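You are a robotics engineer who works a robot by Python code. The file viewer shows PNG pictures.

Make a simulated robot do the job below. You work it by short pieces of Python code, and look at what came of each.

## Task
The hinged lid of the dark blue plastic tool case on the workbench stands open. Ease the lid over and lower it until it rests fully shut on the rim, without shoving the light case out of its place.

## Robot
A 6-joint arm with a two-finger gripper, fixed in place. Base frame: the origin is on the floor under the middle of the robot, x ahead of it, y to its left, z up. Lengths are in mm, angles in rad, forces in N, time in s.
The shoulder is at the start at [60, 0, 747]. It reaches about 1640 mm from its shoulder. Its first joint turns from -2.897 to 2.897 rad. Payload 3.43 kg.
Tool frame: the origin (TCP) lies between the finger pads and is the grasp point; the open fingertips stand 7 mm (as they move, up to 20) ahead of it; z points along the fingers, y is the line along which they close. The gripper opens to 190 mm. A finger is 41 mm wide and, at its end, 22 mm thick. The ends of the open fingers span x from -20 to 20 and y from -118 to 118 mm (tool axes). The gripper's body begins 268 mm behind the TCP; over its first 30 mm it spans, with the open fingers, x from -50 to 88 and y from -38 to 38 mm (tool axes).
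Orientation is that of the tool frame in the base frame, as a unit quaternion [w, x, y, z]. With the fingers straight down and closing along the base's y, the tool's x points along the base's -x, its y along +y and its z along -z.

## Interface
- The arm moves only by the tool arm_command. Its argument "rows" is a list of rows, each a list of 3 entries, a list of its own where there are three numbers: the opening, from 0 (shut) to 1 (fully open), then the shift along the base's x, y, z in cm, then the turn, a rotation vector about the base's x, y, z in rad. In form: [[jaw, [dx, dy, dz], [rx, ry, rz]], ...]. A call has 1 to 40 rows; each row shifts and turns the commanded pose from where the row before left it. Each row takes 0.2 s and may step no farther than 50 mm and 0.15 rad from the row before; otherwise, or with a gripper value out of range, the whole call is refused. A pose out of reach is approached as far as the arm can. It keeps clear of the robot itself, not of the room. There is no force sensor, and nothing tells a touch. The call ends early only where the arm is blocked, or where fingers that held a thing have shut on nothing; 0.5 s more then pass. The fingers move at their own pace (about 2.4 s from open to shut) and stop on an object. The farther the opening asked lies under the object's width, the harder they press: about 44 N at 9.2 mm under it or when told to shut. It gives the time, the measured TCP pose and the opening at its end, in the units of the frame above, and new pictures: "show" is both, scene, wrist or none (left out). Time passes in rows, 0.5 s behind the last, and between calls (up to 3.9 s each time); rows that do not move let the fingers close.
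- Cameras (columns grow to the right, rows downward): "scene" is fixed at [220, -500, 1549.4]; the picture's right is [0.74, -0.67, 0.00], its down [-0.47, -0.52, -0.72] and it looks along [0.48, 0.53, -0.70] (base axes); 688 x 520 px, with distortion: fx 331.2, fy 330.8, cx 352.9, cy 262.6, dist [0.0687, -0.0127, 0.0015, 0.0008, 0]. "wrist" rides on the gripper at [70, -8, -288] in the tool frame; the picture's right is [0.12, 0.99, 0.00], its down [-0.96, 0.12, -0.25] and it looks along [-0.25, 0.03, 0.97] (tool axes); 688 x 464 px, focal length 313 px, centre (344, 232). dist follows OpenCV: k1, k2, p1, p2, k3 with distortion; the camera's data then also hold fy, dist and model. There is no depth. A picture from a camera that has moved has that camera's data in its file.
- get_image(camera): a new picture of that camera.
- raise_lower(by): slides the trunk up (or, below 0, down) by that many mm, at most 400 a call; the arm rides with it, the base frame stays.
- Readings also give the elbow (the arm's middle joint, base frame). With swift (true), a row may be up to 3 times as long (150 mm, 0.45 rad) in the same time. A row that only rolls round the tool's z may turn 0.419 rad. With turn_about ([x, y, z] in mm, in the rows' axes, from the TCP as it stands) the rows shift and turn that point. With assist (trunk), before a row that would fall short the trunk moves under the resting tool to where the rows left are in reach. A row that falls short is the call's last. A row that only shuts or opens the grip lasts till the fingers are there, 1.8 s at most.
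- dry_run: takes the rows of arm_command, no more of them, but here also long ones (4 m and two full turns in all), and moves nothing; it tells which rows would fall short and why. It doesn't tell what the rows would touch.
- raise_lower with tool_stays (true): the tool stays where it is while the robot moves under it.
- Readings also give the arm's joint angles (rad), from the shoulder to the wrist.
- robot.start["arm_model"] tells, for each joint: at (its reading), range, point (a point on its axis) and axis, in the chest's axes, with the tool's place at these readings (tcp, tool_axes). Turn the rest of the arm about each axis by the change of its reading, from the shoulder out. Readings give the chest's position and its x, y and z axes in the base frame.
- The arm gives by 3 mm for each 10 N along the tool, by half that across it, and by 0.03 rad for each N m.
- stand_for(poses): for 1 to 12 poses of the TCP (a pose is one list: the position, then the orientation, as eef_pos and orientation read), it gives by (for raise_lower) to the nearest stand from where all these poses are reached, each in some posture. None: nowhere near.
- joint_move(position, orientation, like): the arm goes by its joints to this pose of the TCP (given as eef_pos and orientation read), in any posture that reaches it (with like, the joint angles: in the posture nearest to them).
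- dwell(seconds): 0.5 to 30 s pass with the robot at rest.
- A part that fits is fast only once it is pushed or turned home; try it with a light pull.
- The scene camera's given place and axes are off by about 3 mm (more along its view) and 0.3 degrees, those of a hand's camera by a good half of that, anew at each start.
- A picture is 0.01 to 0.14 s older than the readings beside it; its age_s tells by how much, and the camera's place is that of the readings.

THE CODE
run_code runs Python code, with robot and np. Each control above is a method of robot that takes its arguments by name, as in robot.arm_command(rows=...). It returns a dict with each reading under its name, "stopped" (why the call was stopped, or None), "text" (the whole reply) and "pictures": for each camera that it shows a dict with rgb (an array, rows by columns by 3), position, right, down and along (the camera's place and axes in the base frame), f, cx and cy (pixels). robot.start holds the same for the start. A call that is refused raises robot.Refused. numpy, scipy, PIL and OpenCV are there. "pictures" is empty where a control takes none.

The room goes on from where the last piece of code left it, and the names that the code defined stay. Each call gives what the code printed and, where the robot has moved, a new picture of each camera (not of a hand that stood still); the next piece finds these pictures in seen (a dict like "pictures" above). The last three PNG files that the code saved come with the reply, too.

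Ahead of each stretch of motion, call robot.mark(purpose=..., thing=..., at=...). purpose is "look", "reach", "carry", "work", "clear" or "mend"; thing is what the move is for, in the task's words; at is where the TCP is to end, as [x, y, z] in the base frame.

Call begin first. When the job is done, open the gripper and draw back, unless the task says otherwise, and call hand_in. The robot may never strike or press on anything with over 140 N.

Request:
begin()

```text
The code runs in /workdir/runs/start0.
time_s: 0.0
eef_pos: [505.7, -302.4, 1278.4]
orientation: [0.0, 0.0, 1.0, 0.0]
opening: 189.7
joint angles: [0.597, 0.052, 0.0, 1.119, 0.0, 1.97, -0.597]
elbow: [129.5, -49.4, 1449.7]
trunk travel left (down, up): [-122.0, 118.0]
chest position: [-0.1, -1.0, 746.5]
chest axes: [[1.0, 0.0, 0.0], [0.0, 1.0, 0.0], [0.0, 0.0, 1.0]]
at 0 s; pictures: scene, wrist
```

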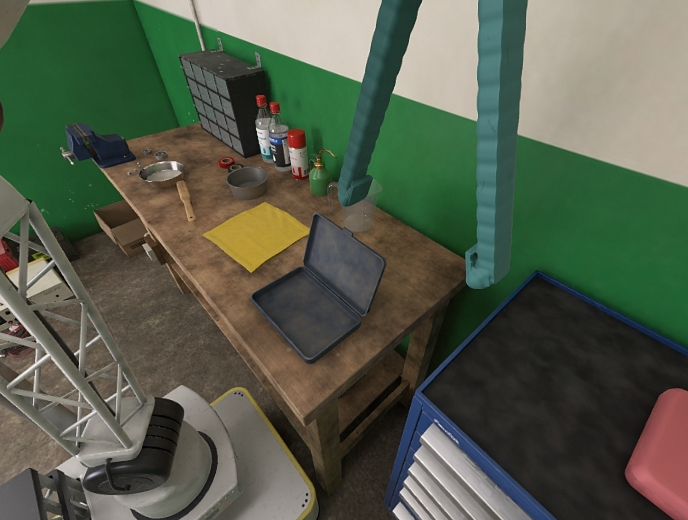

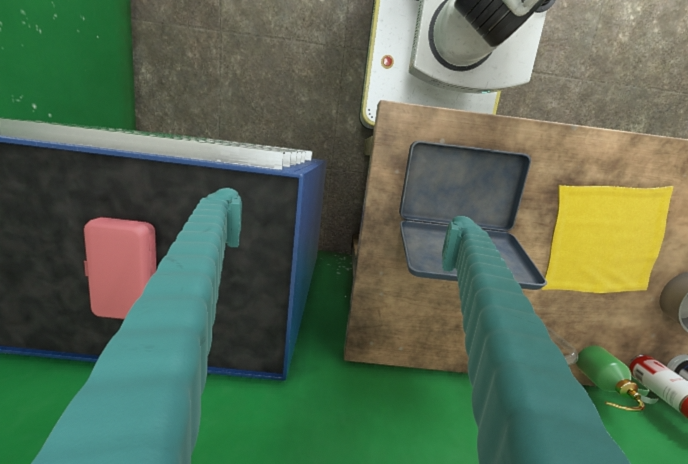

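```python
import numpy as np, cv2
from PIL import Image
st = robot.start
print({k:(v if k not in('pictures','text') else None) for k,v in st.items()})
P0 = st['pictures']
for k,v in P0.items():
    print(k, {a:(b if a!='rgb' else b.shape) for a,b in v.items()})
def crop(p, box, s, name):
    im = Image.fromarray(p['rgb']).crop(box)
    im = im.resize((im.width*s, im.height*s), Image.BICUBIC)
    im.save(name)
crop(P0['scene'], (235,195,405,375), 6, 'a.png')
crop(P0['wrist'], (385,125,565,305), 6, 'b.png')
```

```text
{'stopped': None, 'text': None, 'time_s': 0.0, 'eef_pos': [505.7, -302.4, 1278.4], 'orientation': [0.0, 0.0, 1.0, 0.0], 'opening': 189.7, 'joint angles': [0.597, 0.052, 0.0, 1.119, 0.0, 1.97, -0.597], 'elbow': [129.5, -49.4, 1449.7], 'trunk travel left (down, up)': [-122.0, 118.0], 'chest position': [-0.1, -1.0, 746.5], 'chest axes': [[1.0, 0.0, 0.0], [0.0, 1.0, 0.0], [0.0, 0.0, 1.0]], 'pictures': None, 'arm_model': {'at': [0.59708, 0.05288, 0.0, 1.11823, 0.0, 1.9703, -0.5969], 'range': [[-2.86234, 2.86234], [-1.46608, 2.05949], [0.0, 0.0], [0.03491, 2.56563], [-2.86234, 2.86234], [-2.00713, 2.00713], [-3.00197, 3.00197]], 'point': [[60.0, 0.0, -214.3], [60.0, 0.0, 0.1], [69.3, -6.3, 212.1], [130.2, -47.7, 704.2], [239.8, -122.2, 811.8], [505.3, -302.6, 947.4], [505.3, -302.6, 877.4]], 'axis': [[0.0, 0.0, -1.0], [0.5622, 0.827, 0.0], [0.0, 0.0, 0.0], [0.5622, 0.827, 0.0], [0.7618, -0.5179, 0.3891], [0.5622, 0.827, -0.0001], [0.0, -0.0001, -1.0]], 'slides': [False, False, False, False, False, False, False], 'tcp': [505.3, -302.7, 532.4], 'tool_axes': [[-1.0, 0.0, 0.0], [0.0, 1.0, -0.0001], [0.0, -0.0001, -1.0]]}}
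scene {'position': array([ 220. , -500. , 1549.4]), 'right': array([ 0.7392, -0.6735,  0.    ]), 'down': array([-0.4697, -0.5154, -0.7168]), 'along': array([ 0.4828,  0.5298, -0.6973]), 'f': 331.2, 'cx': 352.9, 'cy': 262.6, 'fy': 330.8, 'dist': array([ 0.0687, -0.0127,  0.0015,  0.0008,  0.    ]), 'model': 'radial', 'age_s': 0.122, 'rgb': (520, 688, 3)}
wrist {'position': array([ 433.9, -310.6, 1566.4]), 'right': array([-1.198e-01,  9.928e-01, -4.000e-04]), 'down': array([0.9619, 0.1162, 0.2474]), 'along': array([ 0.2457,  0.0292, -0.9689]), 'f': 313.4, 'cx': 344.0, 'cy': 232.0, 'age_s': 0.047, 'rgb': (464, 688, 3)}
at 0 s; pictures: a.png, b.png
```

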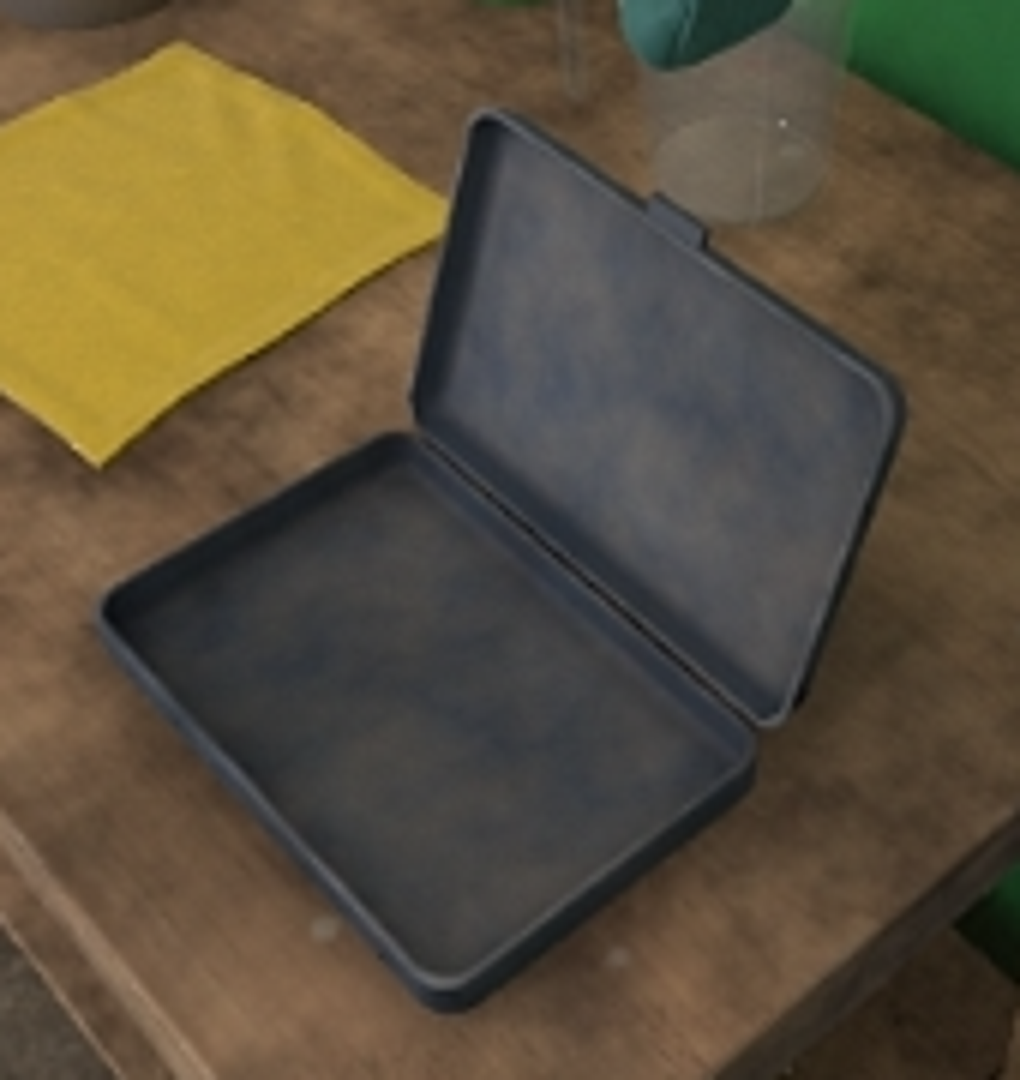

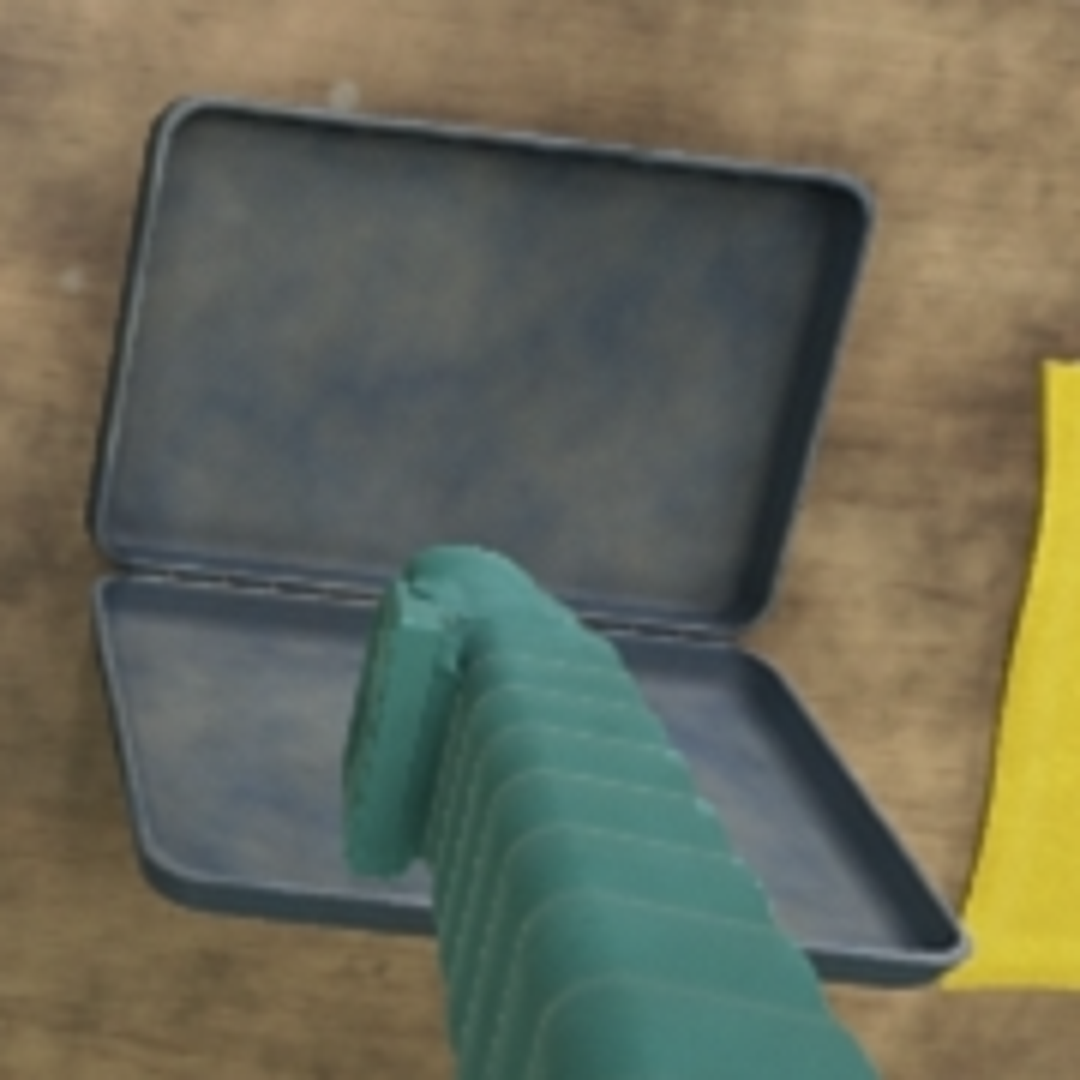

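```python
def ray(p, uv):
    u,v = uv
    if 'dist' in p:
        K = np.array([[p['f'],0,p['cx']],[0,p['fy'],p['cy']],[0,0,1]])
        x,y = cv2.undistortPoints(np.array([[[u,v]]],float),K,np.array(p['dist'],float))[0,0]
    else:
        x,y = (u-p['cx'])/p['f'], (v-p['cy'])/p['f']
    d = x*np.array(p['right'])+y*np.array(p['down'])+np.array(p['along'])
    return np.array(p['position'],float), d/np.linalg.norm(d)
def proj(p, X):
    X = np.atleast_2d(np.array(X,float))-np.array(p['position'])
    c = np.stack([X@np.array(p['right']),X@np.array(p['down']),X@np.array(p['along'])],1)
    x,y = c[:,0]/c[:,2], c[:,1]/c[:,2]
    if 'dist' in p:
        k1,k2,p1,p2,k3 = p['dist']; r2=x*x+y*y
        g = 1+k1*r2+k2*r2*r2+k3*r2**3
        x,y = x*g+2*p1*x*y+p2*(r2+2*x*x), y*g+p1*(r2+2*y*y)+2*p2*x*y
    return np.stack([p['f']*x+p['cx'], p.get('fy',p['f'])*y+p['cy']],1)
def tri(*rs):
    A=np.zeros((3,3));b=np.zeros(3)
    for o,d in rs:
        M=np.eye(3)-np.outer(d,d);A+=M;b+=M@o
    X=np.linalg.solve(A,b)
    return X,[float(np.linalg.norm(np.cross(X-o,d))) for o,d in rs]
def onz(p,uv,z):
    o,d=ray(p,uv); return o+d*(z-o[2])/d[2]
S,W=P0['scene'],P0['wrist']
sc=lambda x,y:(235+x/6-0.5,195+y/6-0.5)
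wc=lambda x,y:(385+x/6-0.5,125+y/6-0.5)
pairs={'front -y':((437,988),(172,112)),'front +y':((104,608),(862,188)),'back -y':((752,742),(103,550)),'back +y':((395,435),(757,622)),
'lid top -y':((888,392),(155,868)),'lid top +y':((480,117),(957,950)),'lid bot -y':((775,722),(103,585)),
'spot1':((323,929),(344,96)),'spot2':((617,957),(72,279)),'cloth':((100,467),(1046,362))}
np.set_printoptions(precision=1,suppress=True)
for k,(a,b) in pairs.items():
    print(k, *tri(ray(S,sc(*a)),ray(W,wc(*b))))
print('bench corner', tri(ray(S,(304,417)),ray(W,(380,101))))
crop(S,(300,130,420,250),8,'a.png')
crop(W,(200,170,480,300),4,'b.png')
```

```text
front -y [ 396.6 -171.   911.4] [5.215110394479272, 5.215110394479311]
front +y [395.6  60.5 915.9] [2.006547099635472, 2.0065470996354393]
back -y [ 546.7 -171.5  918.3] [4.1348881853207065, 4.1348881853204595]
back +y [547.2  67.7 909.1] [2.9673937864305824, 2.9673937864304634]
lid top -y [ 608.1 -173.1 1068.1] [4.50612138757787, 4.506121387577867]
lid top +y [ 611.3   68.2 1054.2] [3.3219560957984235, 3.321956095798536]
lid bot -y [ 559.7 -169.8  917.8] [3.4447962472033424, 3.4447962472033207]
spot1 [ 384.5 -109.6  889.1] [3.210092481879989, 3.2100924818800816]
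spot2 [ 457.2 -193.4  891. ] [3.2552832513186836, 3.25528325131877]
cloth [444.5 156.7 891.4] [3.1912347870091686, 3.1912347870091873]
bench corner (array([ 324.6, -249. ,  886.6]), [2.147060537257545, 2.1470605372575515])
at 0 s; pictures: a.png, b.png
```

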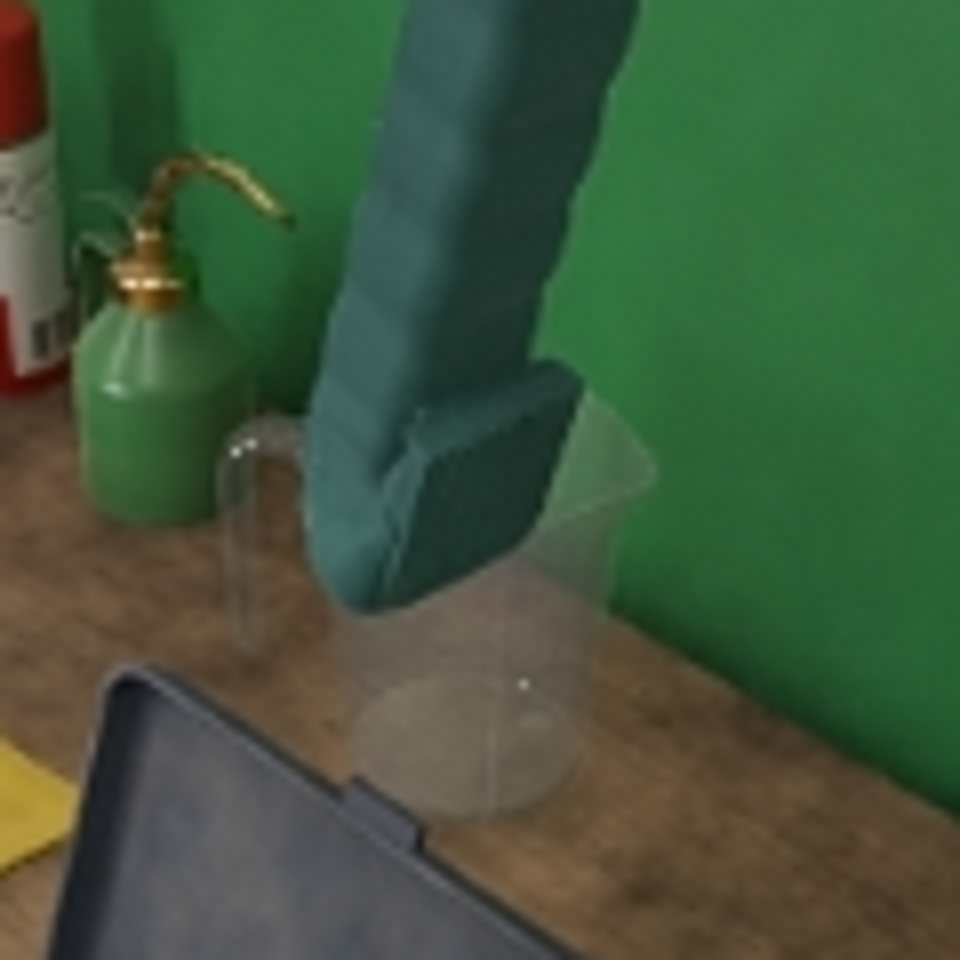

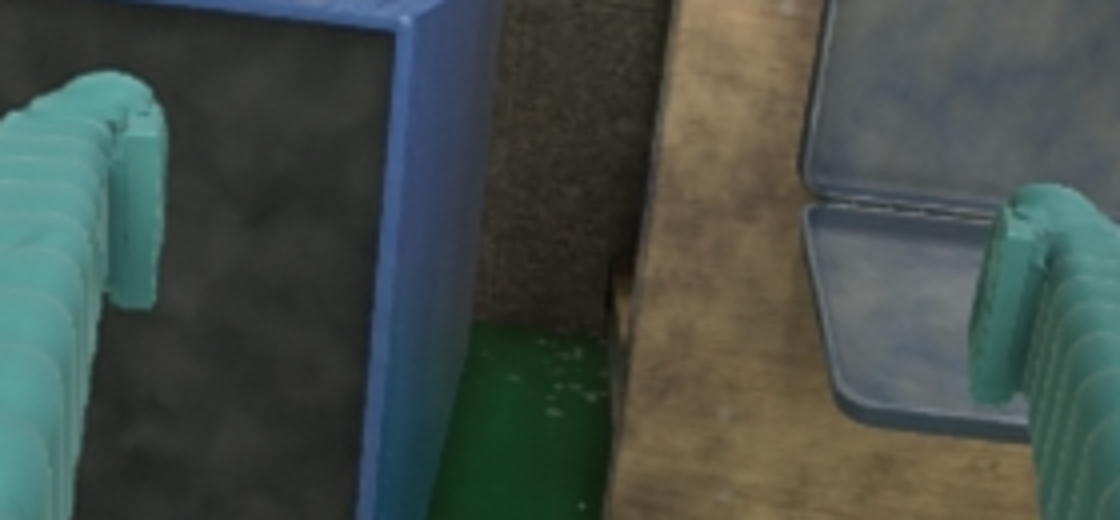

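```python
def crop2(p, box, s, name, gamma=0.7, pts=None, lines=None):
    a = p['rgb'][box[1]:box[3], box[0]:box[2]].astype(np.float32)/255
    a = cv2.resize(a,None,fx=s,fy=s,interpolation=cv2.INTER_CUBIC).clip(0,1)**gamma
    lo,hi=np.percentile(a,0.2),np.percentile(a,99.8)
    a=np.ascontiguousarray((((a-lo)/(hi-lo)).clip(0,1)*255).astype(np.uint8))
    f=lambda X:((proj(p,X)+0.5-np.array(box[:2]))*s)
    for L,c in (lines or []):
        cv2.polylines(a,[np.round(f(L)*16).astype(np.int32)],False,c,1,cv2.LINE_AA,4)
    for X,c in (pts or []):
        for q in f(X): cv2.circle(a,(int(q[0]),int(q[1])),3,c,-1)
    Image.fromarray(a).save(name)
crop2(S,(300,205,390,295),12,'a.png')
crop2(S,(320,0,560,300),4,'b.png')
crop2(W,(70,200,190,330),8,'c.png')
```

```text
at 0 s; pictures: a.png, b.png, c.png
```

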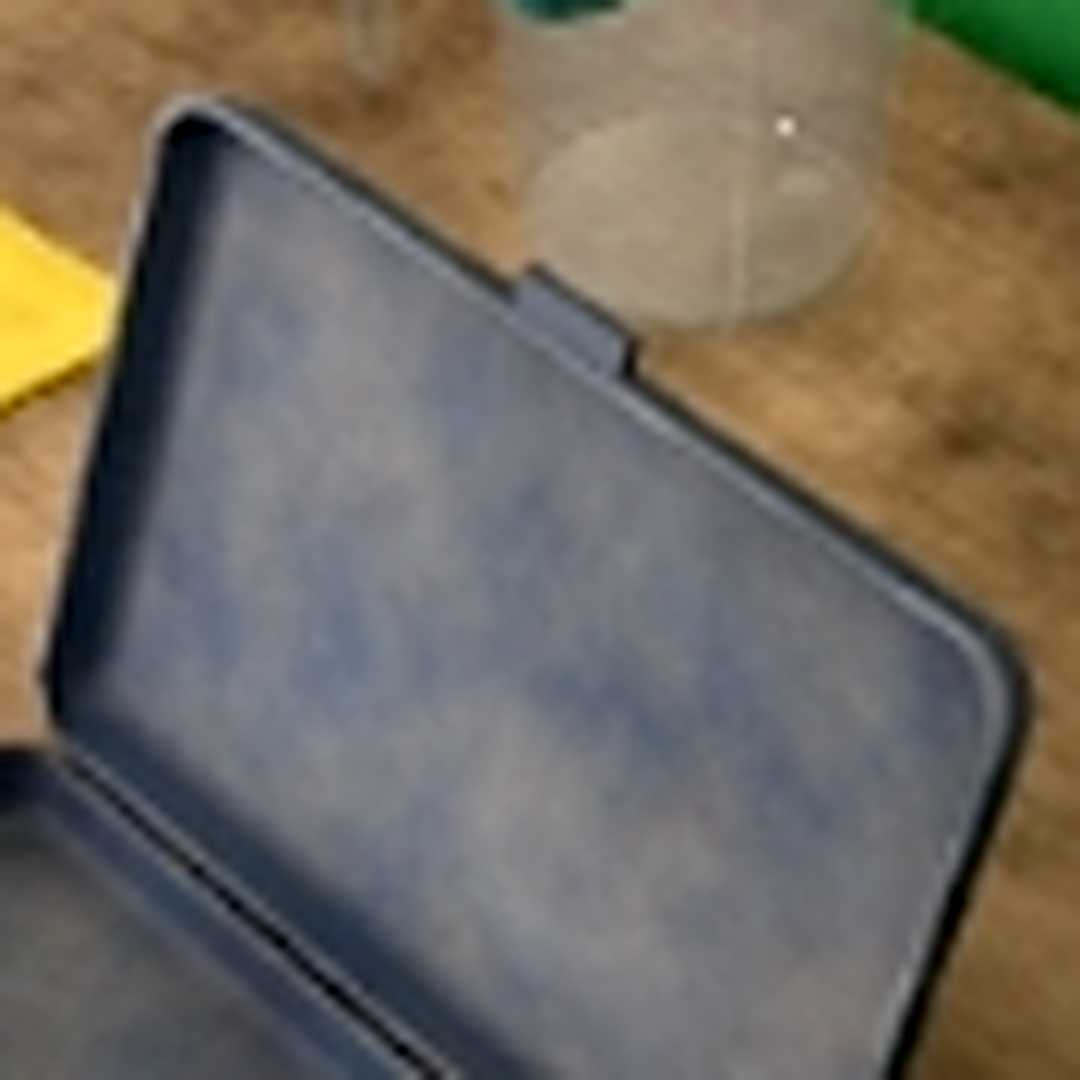

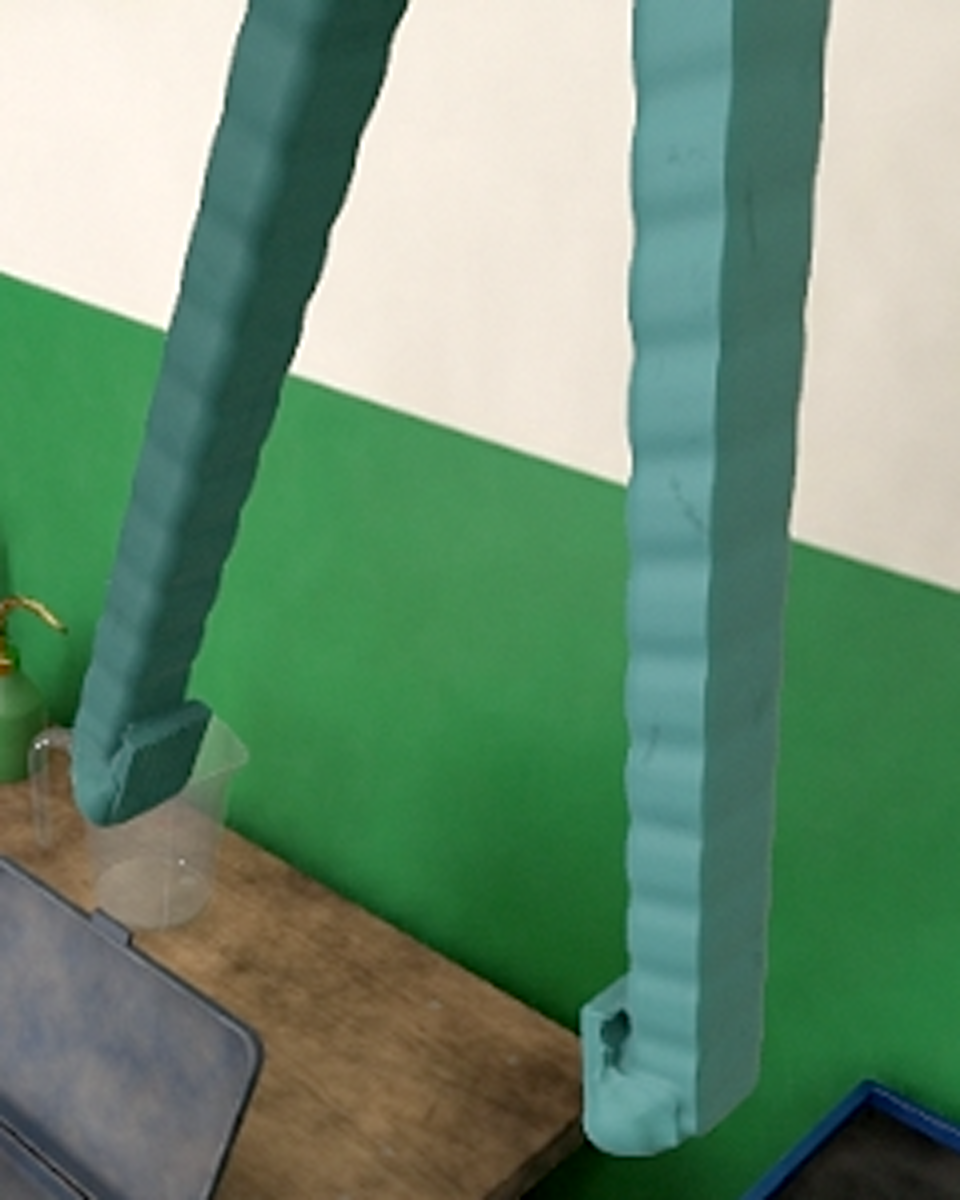

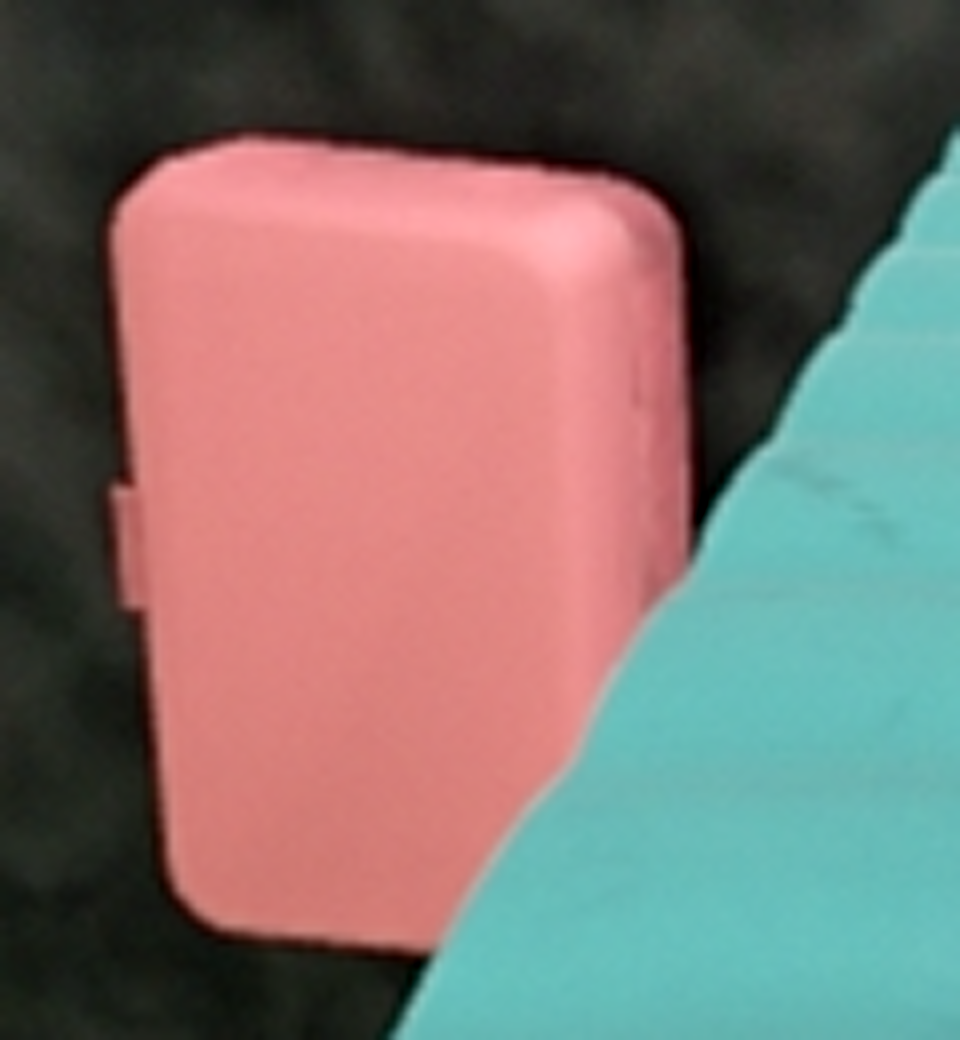

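```python
from scipy.spatial.transform import Rotation as Rot
from scipy.optimize import least_squares
from scipy.ndimage import map_coordinates, gaussian_filter
def onplane(p,uv,n,X0):
    o,d=ray(p,uv); n=np.array(n,float); return o+d*((np.array(X0)-o)@n)/(d@n)
T0=np.array(st['eef_pos'])
for q in [(428,455),(584,385),(385,595),(530,530)]:
    uv=(300+q[0]/8-.5,130+q[1]/8-.5)
    print(onplane(S,uv,[0,1,0],T0+[0,95,0])-T0)
for q in [(402,582),(385,600),(345,770),(350,870),(400,875),(440,625)]:
    print('w',onplane(W,wc(*q),[0,1,0],T0+[0,95,0])-T0)

# model: local frame origin at back edge of rim (middle), u toward the front (-x), v along +y, w up
names=['hx','hy','hz','yaw','Wd','D','r','th','eu','ew']
m0=dict(hx=555,hy=-52,hz=914,yaw=0,Wd=245,D=160,r=12,th=np.radians(112),eu=-3,ew=0)
def frame(m):
    c,s=np.cos(m['yaw']),np.sin(m['yaw'])
    return np.array([m['hx'],m['hy'],m['hz']]), np.array([[-c,-s,0],[-s,c,0],[0,0,1]])
def rrect(m,n=14,grow=0):
    D,Wd,r=m['D'],m['Wd'],m['r']; pts=[]
    cs=[(r,-Wd/2+r,np.pi),(D-r,-Wd/2+r,1.5*np.pi),(D-r,Wd/2-r,0),(r,Wd/2-r,.5*np.pi)]
    R=r+grow
    for i,(a,b,t0) in enumerate(cs):
        for t in np.linspace(t0,t0+np.pi/2,5): pts.append((a+R*np.cos(t),b+R*np.sin(t),0))
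        a2,b2,t2=cs[(i+1)%4]; e=np.array((a2+R*np.cos(t2),b2+R*np.sin(t2),0)); s_=np.array(pts[-1])
        for k in range(1,n): pts.append(tuple(s_+(e-s_)*k/n))
    return np.array(pts)
def B(m,L):
    o,A=frame(m); return o+np.atleast_2d(L)@A
def Ld(m,L,th=None):
    th=m['th'] if th is None else th
    L=np.atleast_2d(np.array(L,float)); u=L[:,0]-m['eu']; w=L[:,2]-m['ew']
    return B(m,np.stack([m['eu']+u*np.cos(th)-w*np.sin(th),L[:,1],m['ew']+u*np.sin(th)+w*np.cos(th)],1))
def adj(p,d):
    q=dict(p); A=np.array([p['right'],p['down'],p['along']]).T
    A2=A@Rot.from_rotvec(d[3:]).as_matrix()
    q['position']=np.array(p['position'])+A@d[:3]; q['right'],q['down'],q['along']=A2.T
    return q
cl=lambda X:np.vstack([X,X[:1]])
L=[(cl(B(m0,rrect(m0))),(255,0,0)),(cl(Ld(m0,rrect(m0))),(0,255,0))]
crop2(S,(235,195,405,375),6,'a.png',lines=L)
crop2(W,(385,125,565,305),6,'b.png',lines=L)
```

```text
[-18.9  95.   30.6]
[18.4 95.  29.3]
[-29.  95.   7.]
[ 6.1 95.   4.9]
w [-23.2  95.   12.3]
w [-19.1  95.    6.9]
w [ 9.1 95.   5. ]
w [21.8 95.  15.8]
w [15.1 95.  35. ]
w [-20.8  95.   29.9]
at 0 s; pictures: a.png, b.png
```

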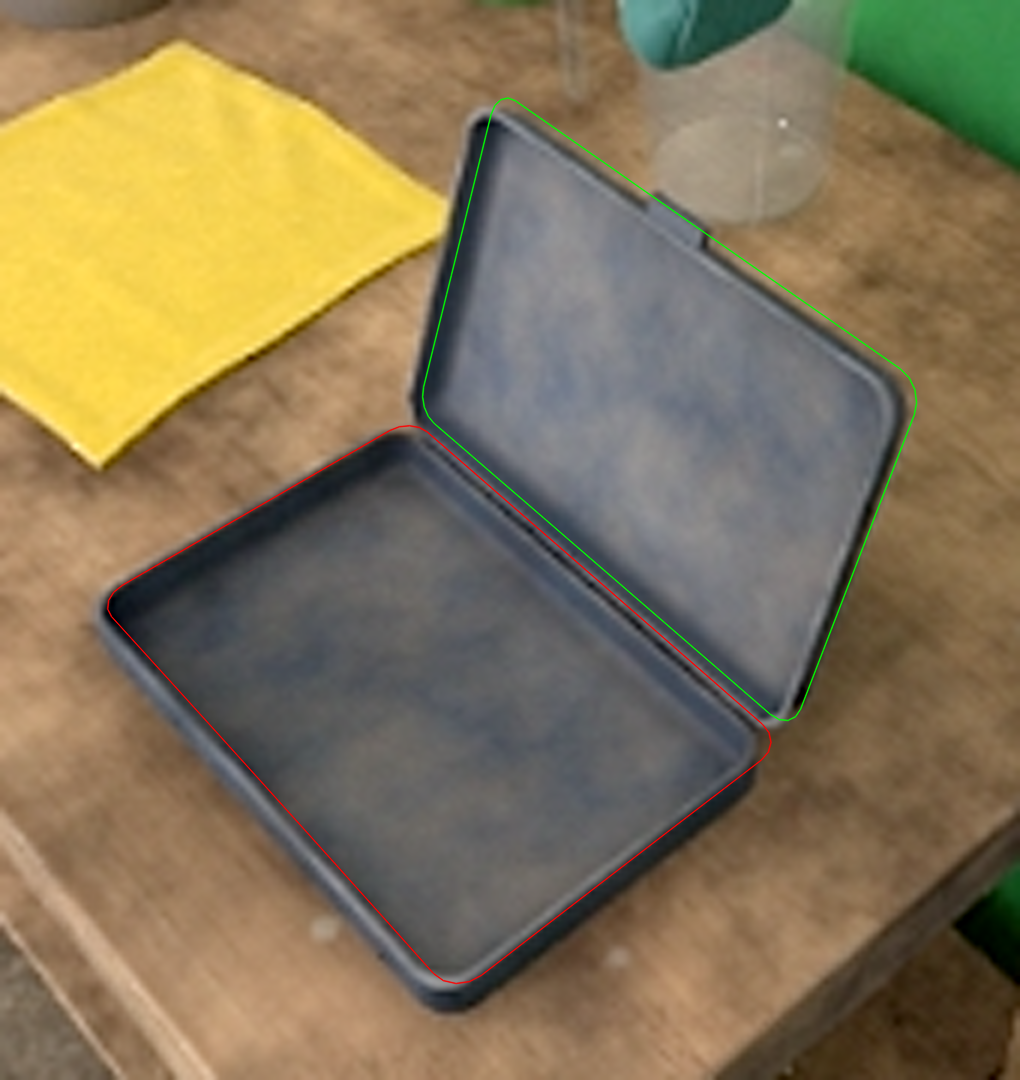

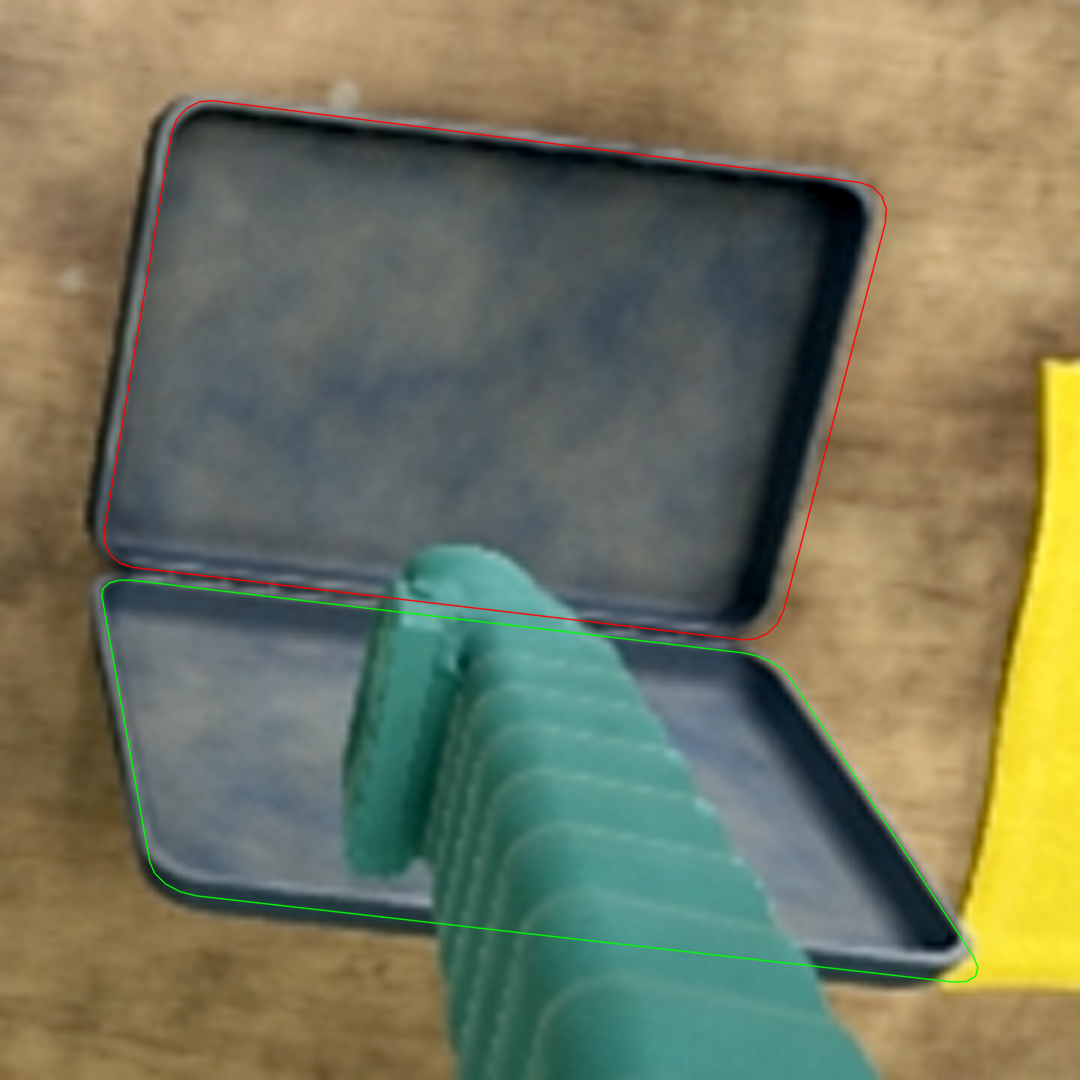

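```python
obs=[('S',S,'B',[sc(*q) for q in [(104,610),(115,590),(250,512),(375,440),(395,434),(470,492),(600,605),(735,720),(752,742),(742,765),(600,880),(470,978),(440,988),(415,975),(270,812),(130,650)]]),
('S',S,'L',[sc(*q) for q in [(416,385),(440,255),(468,135),(485,115),(510,123),(600,185),(780,312),(870,377),(891,410),(880,455),(835,585),(793,700),(775,722),(745,707),(600,580),(440,440)]]),
('W',W,'B',[wc(*q) for q in [(172,115),(200,103),(400,125),(700,160),(840,177),(868,200),(865,230),(820,420),(773,600),(750,626),(650,620),(300,582),(125,562),(102,540),(130,350),(158,160)]]),
('W',W,'L',[wc(*q) for q in [(100,590),(120,578),(300,598),(700,643),(750,652),(780,675),(870,805),(955,930),(958,948),(935,958),(850,950),(400,903),(200,882),(160,868),(143,840),(120,715)]])]
ptobs=[(sc(323,929),wc(344,96)),(sc(617,957),wc(72,279)),(sc(100,467),wc(1046,362))]
def segd(P,Q):
    A=Q;Bq=np.roll(Q,-1,0);d=Bq-A;out=[]
    for p in P:
        t=np.clip(((p-A)*d).sum(1)/((d*d).sum(1)+1e-12),0,1);C=A+d*t[:,None];e=np.linalg.norm(p-C,axis=1);i=e.argmin()
        out.append(e[i]*np.sign(d[i,0]*(p-A[i])[1]-d[i,1]*(p-A[i])[0]))
    return np.array(out)
sigS=np.array([2,2,4,.004,.004,.004]);sigW=sigS*.55
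def unpack(x):
    return dict(zip(names,x[:10])),x[10:16]*sigS,x[16:22]*sigW
def res(x):
    m,dS,dW=unpack(x);r=[x[10:22],[(m['ew'])/1.0,(m['eu']+3)/2]]
    for c,p,k,P in obs:
        q=adj(p,dS if c=='S' else dW);X=B(m,rrect(m)) if k=='B' else Ld(m,rrect(m))
        r.append(segd(np.array(P),proj(q,X))/0.4)
    for a,b in ptobs:
        o1,d1=ray(adj(S,dS),a);o2,d2=ray(adj(W,dW),b);n=np.cross(d1,d2);r.append([(o1-o2)@n/np.linalg.norm(n)/1.0])
    return np.concatenate(r)
x0=np.r_[[m0[k] for k in names],np.zeros(12)]
f=least_squares(res,x0,x_scale='jac');m,dS,dW=unpack(f.x)
sd=np.sqrt(np.diag(np.linalg.inv(f.jac.T@f.jac)))
for k,s in zip(names,sd):print(k,round(m[k],3),round(s,3))
print(np.degrees(m['th']),f.x[10:],f.cost)
Sa,Wa=adj(S,dS),adj(W,dW)
for a,b in ptobs:print(tri(ray(Sa,a),ray(Wa,b)))
# tab in lid plane
o,A=frame(m);nl=(Ld(m,[0,0,1])-Ld(m,[0,0,0]))[0];ul=(Ld(m,[1,0,0])-Ld(m,[0,0,0]))[0];O=Ld(m,[0,0,0])[0]
for q in [(512,305),(525,275),(628,345),(617,378),(535,262),(640,338)]:
    X=onplane(Sa,(300+q[0]/12-.5,205+q[1]/12-.5),nl,O);print('tab',X,(X-O)@ul,(X-O)@A[1])
print('jug',onz(Sa,(358.5,223),890),'wall',onz(Sa,(420,232),890))
L=[(cl(B(m,rrect(m))),(255,0,0)),(cl(Ld(m,rrect(m))),(0,255,0)),(cl(Ld(m,rrect(m,grow=1.5)+[0,0,18])),(0,255,255)),(cl(B(m,rrect(m,grow=1.5)+[0,0,-24])),(255,255,0))]
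crop2(Sa,(235,195,405,375),6,'a.png',lines=L)
crop2(Wa,(385,125,565,305),6,'b.png',lines=L)
```

```text
hx 553.572 2.818
hy -51.268 4.35
hz 905.605 8.992
yaw 0.006 0.003
Wd 245.303 3.389
D 159.471 2.231
r 13.749 0.861
th 1.934 0.004
eu -3.748 0.33
ew -0.901 0.419
110.8222203276649 [ 1.5 -0.1 -0.6 -0.8  0.6 -0.2  0.7 -0.5  0.   0.1  0.1  0.3] 19.556848040523906
(array([ 385.6, -109.4,  883.2]), [0.17177436276055624, 0.17177436276051392])
(array([ 458.9, -193.8,  884.9]), [0.11265223905661079, 0.1126522390565023])
(array([446.1, 157.9, 886.6]), [0.12439116524321245, 0.12439116524333936])
tab [ 616.9  -34.1 1059.1] 161.73827164469824 16.799777348470936
tab [ 619.5  -35.2 1065.8] 168.98096484726952 15.664533212495142
tab [ 619.7  -64.9 1066.1] 169.2162302280117 -14.034022951033213
tab [ 617.1  -64.7 1059.1] 161.82753059177418 -13.760080402234985
tab [ 620.8  -36.8 1069.3] 172.64886211423718 14.101684519666856
tab [ 620.7  -67.3 1068.6] 171.97716062538137 -16.35548388397968
jug [815.6 118.3 890. ] wall [926.9 -45.5 890. ]
at 0 s; pictures: a.png, b.png
```

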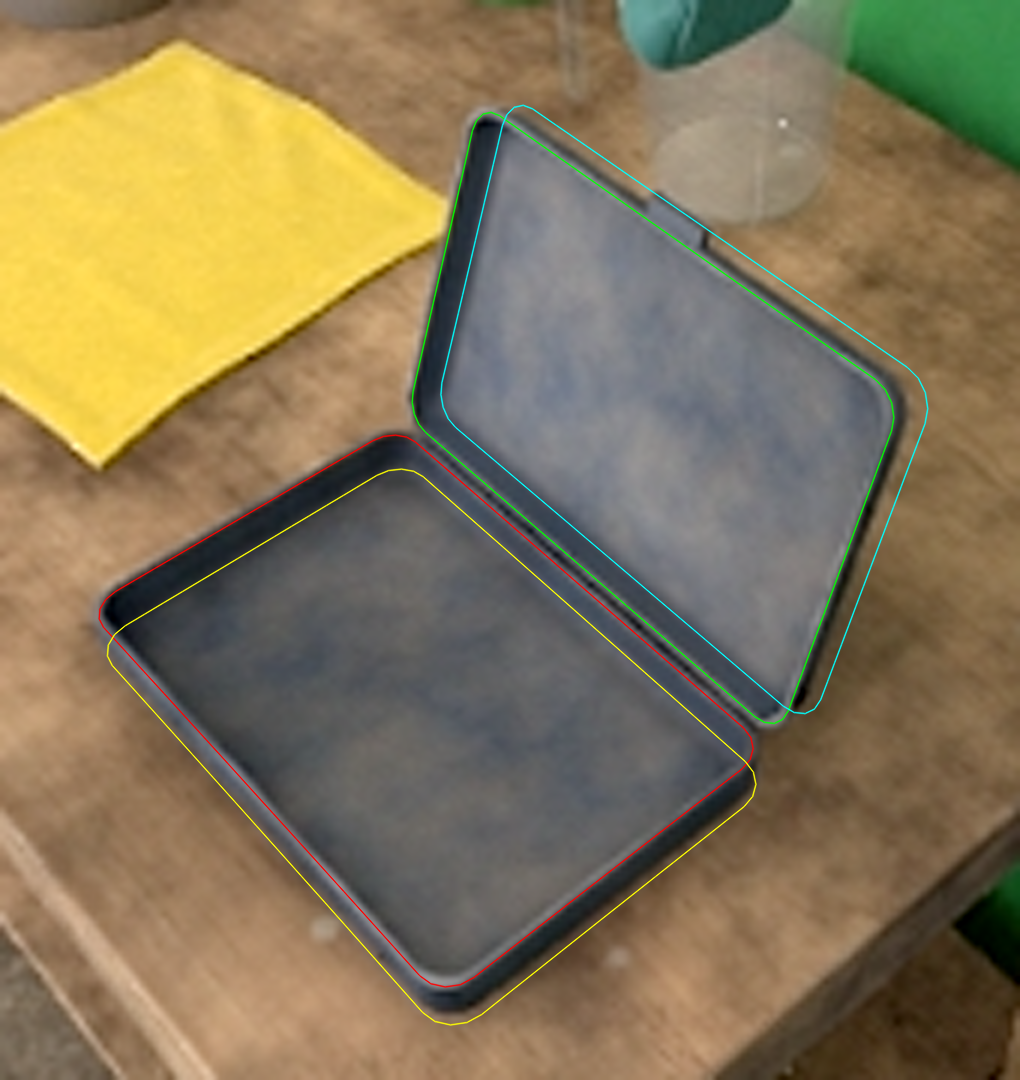

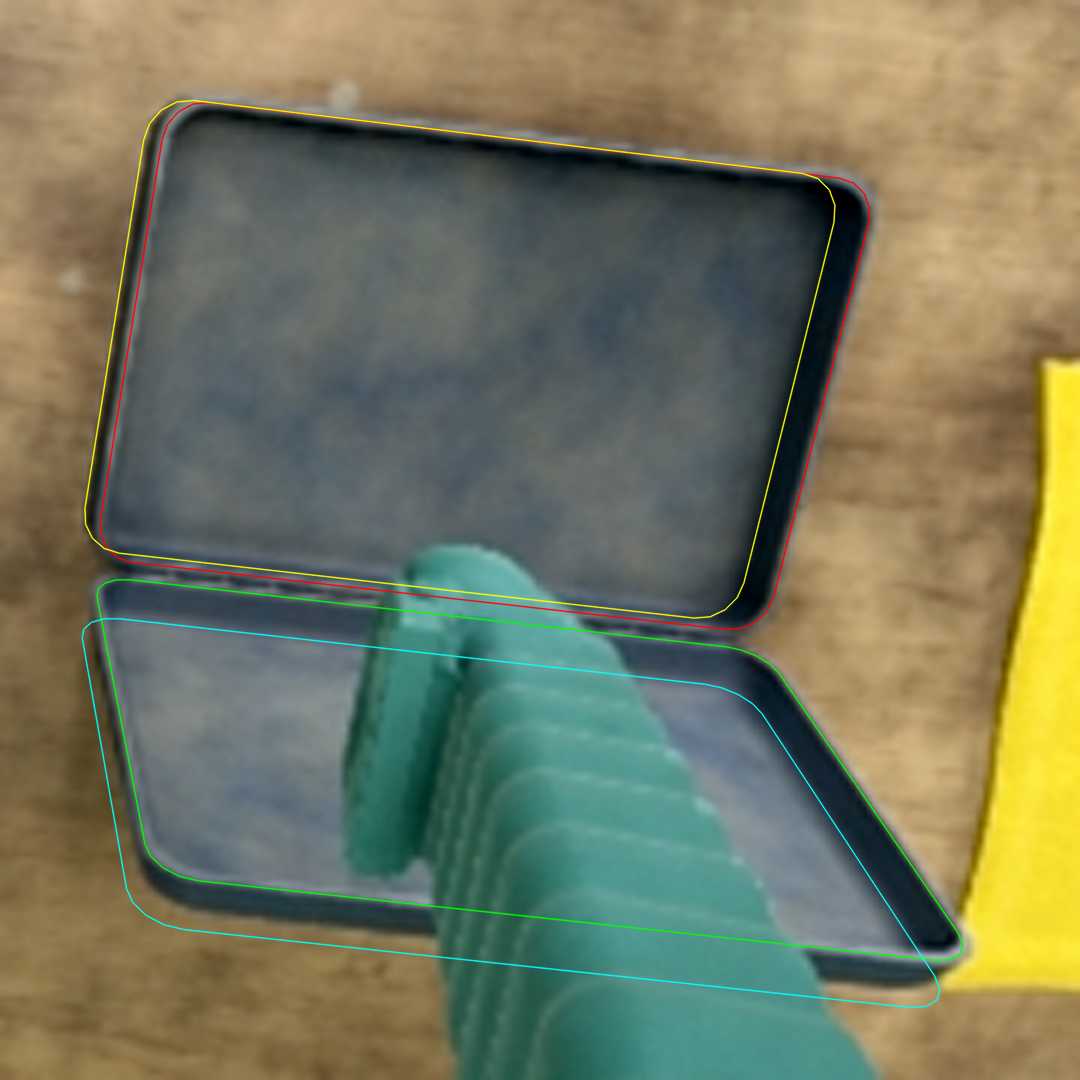

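```python
def Rtool(alpha,yaw=0.0):
    # tool x = +y, closing line in the x-z plane; alpha>0: fingers point ahead (+x) and down
    z=np.array([np.sin(alpha),0,-np.cos(alpha)]);x=np.array([0,1.,0]);y=np.cross(z,x)
    return Rot.from_euler('z',yaw)*Rot.from_matrix(np.array([x,y,z]).T)
def q2R(q):return Rot.from_quat([q[1],q[2],q[3],q[0]])
def R2q(R):q=R.as_quat();return [q[3],q[0],q[1],q[2]]
def mkrows(start,poses):
    p,R=start;rows=[]
    for P,Rn,op in poses:
        rows.append([float(op/190),[float(v) for v in (np.array(P)-p)/10],[float(v) for v in (Rn*R.inv()).as_rotvec()]]);p,R=np.array(P),Rn
    return rows
am=st['arm_model']
def fk(q,chest=np.array(st['chest position'])):
    R=np.eye(3);t=np.zeros(3);pts=[]
    for i in range(7):
        p=np.array(am['point'][i]);a=np.array(am['axis'][i]);pts.append(R@p+t+chest)
        Ri=Rot.from_rotvec(a*(q[i]-am['at'][i])).as_matrix();t=t+R@(p-Ri@p);R=R@Ri
    return R@np.array(am['tcp'])+t+chest,R@np.array(am['tool_axes']).T,pts
def ik(P,R,q0):
    def r(q):
        p,M,_=fk(q);return np.r_[p-P,300*Rot.from_matrix(M@R.as_matrix().T).as_rotvec(),q[2]]
    return least_squares(r,q0).x
cur=(T0.copy(),q2R(st['orientation']))
H=B(m,[m['eu'],0,m['ew']])[0];print(H)
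poses=[(np.array([634,-51,1128.]),Rtool(np.radians(-12)),36)]
for th,al in [(111,-12),(85,3),(60,17),(40,27),(20,35),(10,38),(0,40),(0,45)]:
    t=np.radians(th);poses.append((H+178*np.array([-np.cos(t),0,np.sin(t)]),Rtool(np.radians(al)),36))
q=np.array(st['joint angles'])
np.set_printoptions(precision=2,suppress=True)
for P,R,_ in poses:
    q=ik(P,R,q);pts=fk(q)[2];print(P,q,'elbow',pts[3],'wrist',pts[5])
print(robot.dry_run(rows=mkrows(cur,poses))['text'])
print(proj(S,[[-300,170,0],[-300,300,0],[-200,500,0]]))
Image.fromarray(S['rgb']).resize((1376,1040),Image.BICUBIC).save('a.png')
```

```text
[557.3 -51.2 904.7]
[ 634.  -51. 1128.] [ 0.08  0.16  0.    1.32 -0.02  1.87  1.49] elbow [ 216.15  -12.84 1438.27] wrist [ 720.35  -51.01 1533.92]
[ 621.11  -51.25 1070.88] [ 0.08  0.13 -0.    1.47 -0.02  1.75  1.49] elbow [ 195.53  -11.53 1442.63] wrist [ 707.46  -51.25 1476.8 ]
[ 541.81  -51.25 1082.03] [ 0.11 -0.14 -0.    1.72  0.01  1.51  1.46] elbow [  10.33    4.44 1454.04] wrist [ 520.16  -51.25 1496.46]
[ 468.32  -51.25 1058.86] [ 0.17 -0.39  0.    1.98  0.05  1.26  1.39] elbow [-158.62   37.34 1420.2 ] wrist [ 347.05  -51.25 1455.74]
[ 420.96  -51.25 1019.12] [ 0.28 -0.56  0.    2.19  0.15  1.06  1.25] elbow [-261.18   92.62 1371.98] wrist [ 232.62  -51.25 1388.92]
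[390.06 -51.25 965.58] [ 0.5  -0.68 -0.    2.38  0.35  0.92  0.93] elbow [-299.22  195.21 1325.82] wrist [ 152.07  -51.25 1305.57]
[382.02 -51.25 935.61] [ 0.65 -0.72  0.    2.47  0.5   0.89  0.7 ] elbow [-282.26  257.44 1311.48] wrist [ 126.58  -51.25 1262.68]
[379.32 -51.25 904.7 ] [ 0.76 -0.73 -0.    2.55  0.62  0.87  0.51] elbow [-254.51  299.4  1306.84] wrist [ 112.61  -51.25 1222.65]
[379.32 -51.25 904.7 ] [ 1.09 -0.75  0.    2.61  0.82  1.04  0.13] elbow [-145.91  397.69 1295.82] wrist [  85.91  -51.25 1198.2 ]
would fall short: row 7, 8, 9 (row 7: the arm would meet the robot's body; short by 26.0 mm and 0.035 rad; the last pose is in reach with the trunk moved by -50.0 mm; with assist the robot looks for a place from which the rows are in reach)
[[103.99 563.94]
 [ 94.17 527.28]
 [110.52 458.15]]
at 0 s; pictures: scene, wrist, a.png
```

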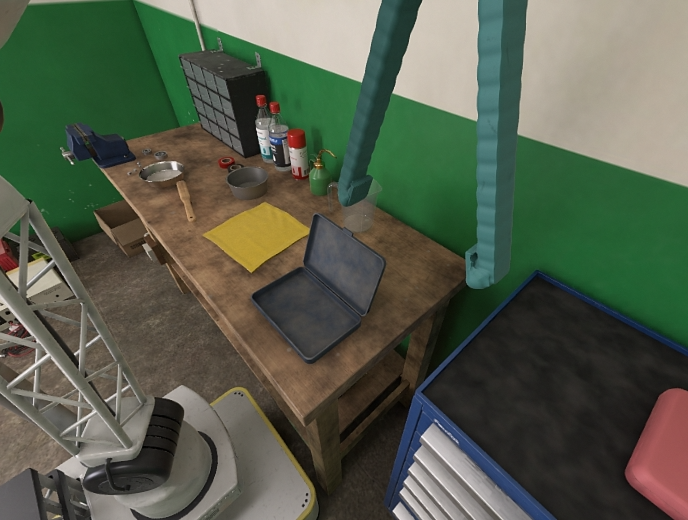

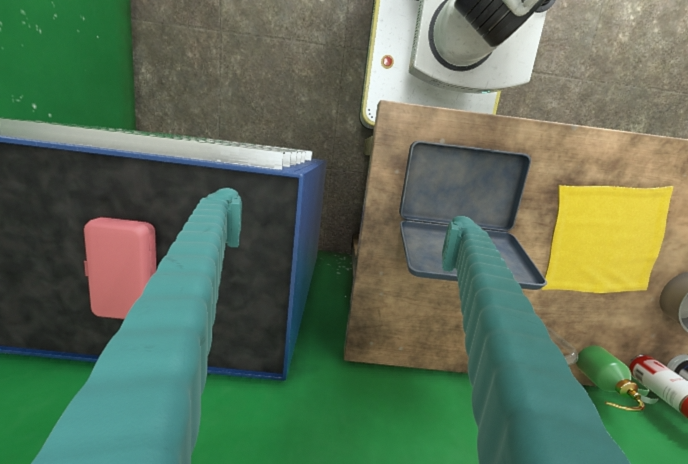

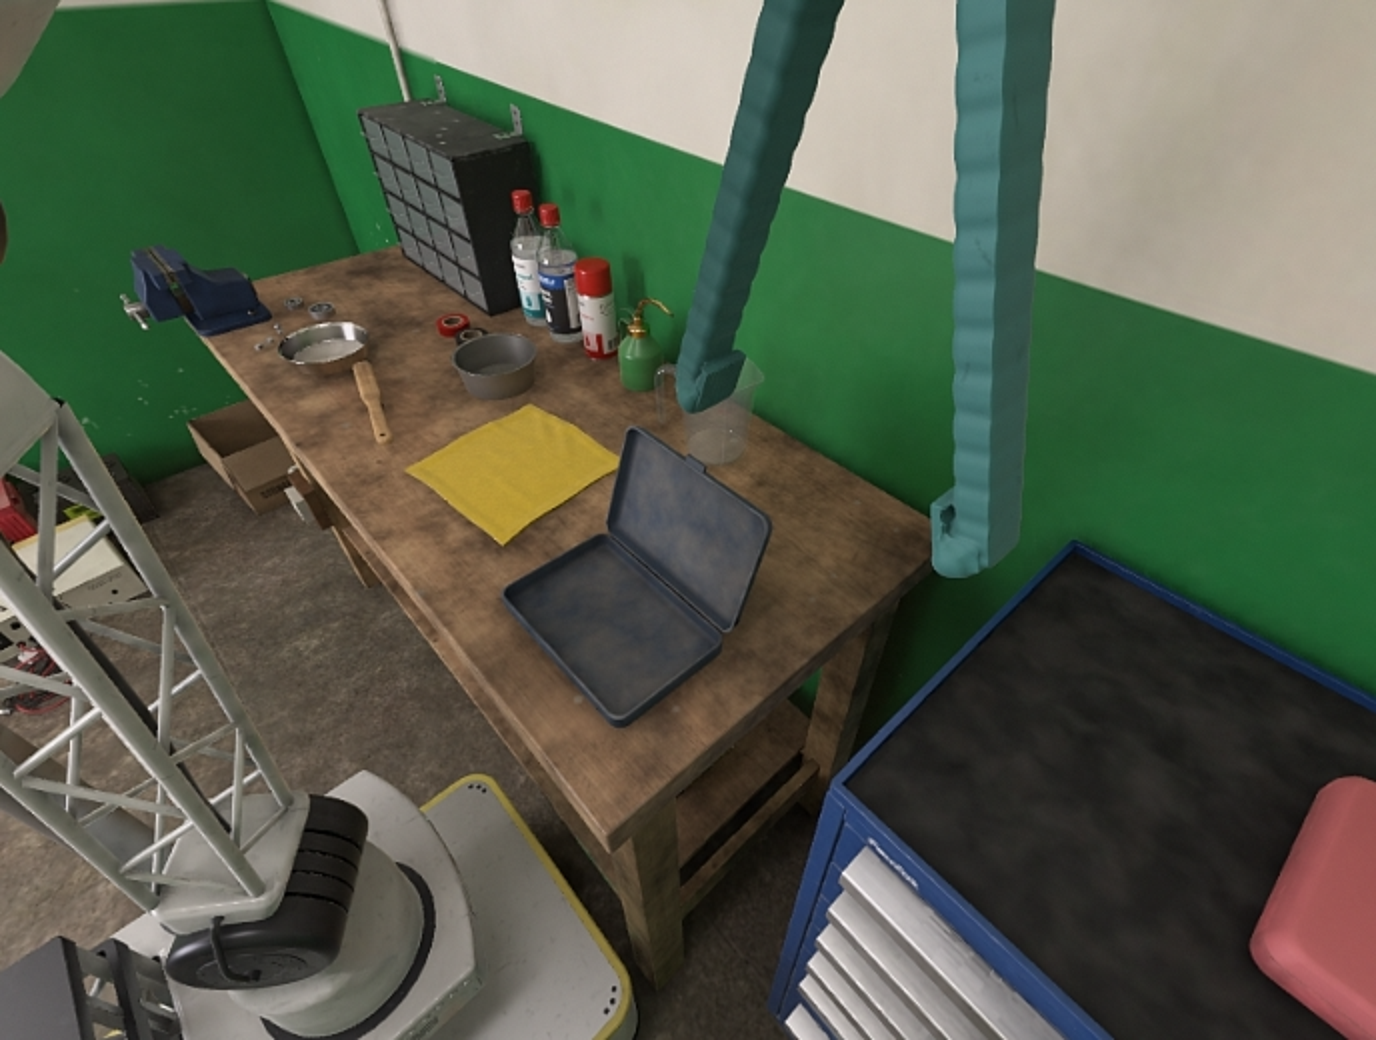

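```python
for al in (25,30,35,40,45):
    a=np.radians(al);R=Rtool(a);M=R.as_matrix()
    out=[]
    for cx_,cz_ in ((380,897),(362,890)):
        P=np.array([cx_,-51,cz_])+29*M[:,1]-8*M[:,2]
        r=robot.stand_for(poses=[[634,-51,1128]+R2q(Rtool(-.2)),list(map(float,P))+R2q(R)])
        print(al,P,r['text'],ik(P,R,[.5,-.68,0,2.38,.35,.92,.93]))
```

```text
25 [402.9  -51.   916.51] by: 100.0 [ 0.29 -0.56  0.    2.38  0.15  0.91  1.21]
25 [384.9  -51.   909.51] by: 0.0 [ 0.32 -0.58 -0.    2.4   0.17  0.92  1.17]
30 [401.11 -51.   918.43] by: 0.0 [ 0.36 -0.61  0.    2.42  0.24  0.85  1.1 ]
30 [383.11 -51.   911.43] by: 0.0 [ 0.41 -0.64  0.    2.44  0.26  0.87  1.04]
35 [399.17 -51.   920.19] by: 0.0 [ 0.46 -0.66 -0.    2.47  0.36  0.81  0.93]
35 [381.17 -51.   913.19] by: None [ 0.54 -0.69  0.    2.49  0.41  0.84  0.83]
40 [397.07 -51.   921.77] by: None [ 0.62 -0.71  0.    2.52  0.54  0.81  0.68]
40 [379.07 -51.   914.77] by: None [ 0.76 -0.73  0.    2.54  0.61  0.89  0.53]
45 [394.85 -51.   923.16] by: None [ 0.88 -0.74  0.    2.57  0.76  0.91  0.33]
45 [376.85 -51.   916.16] by: None [ 1.13 -0.76 -0.    2.58  0.81  1.08  0.13]
at 0 s; pictures: scene, wrist
```

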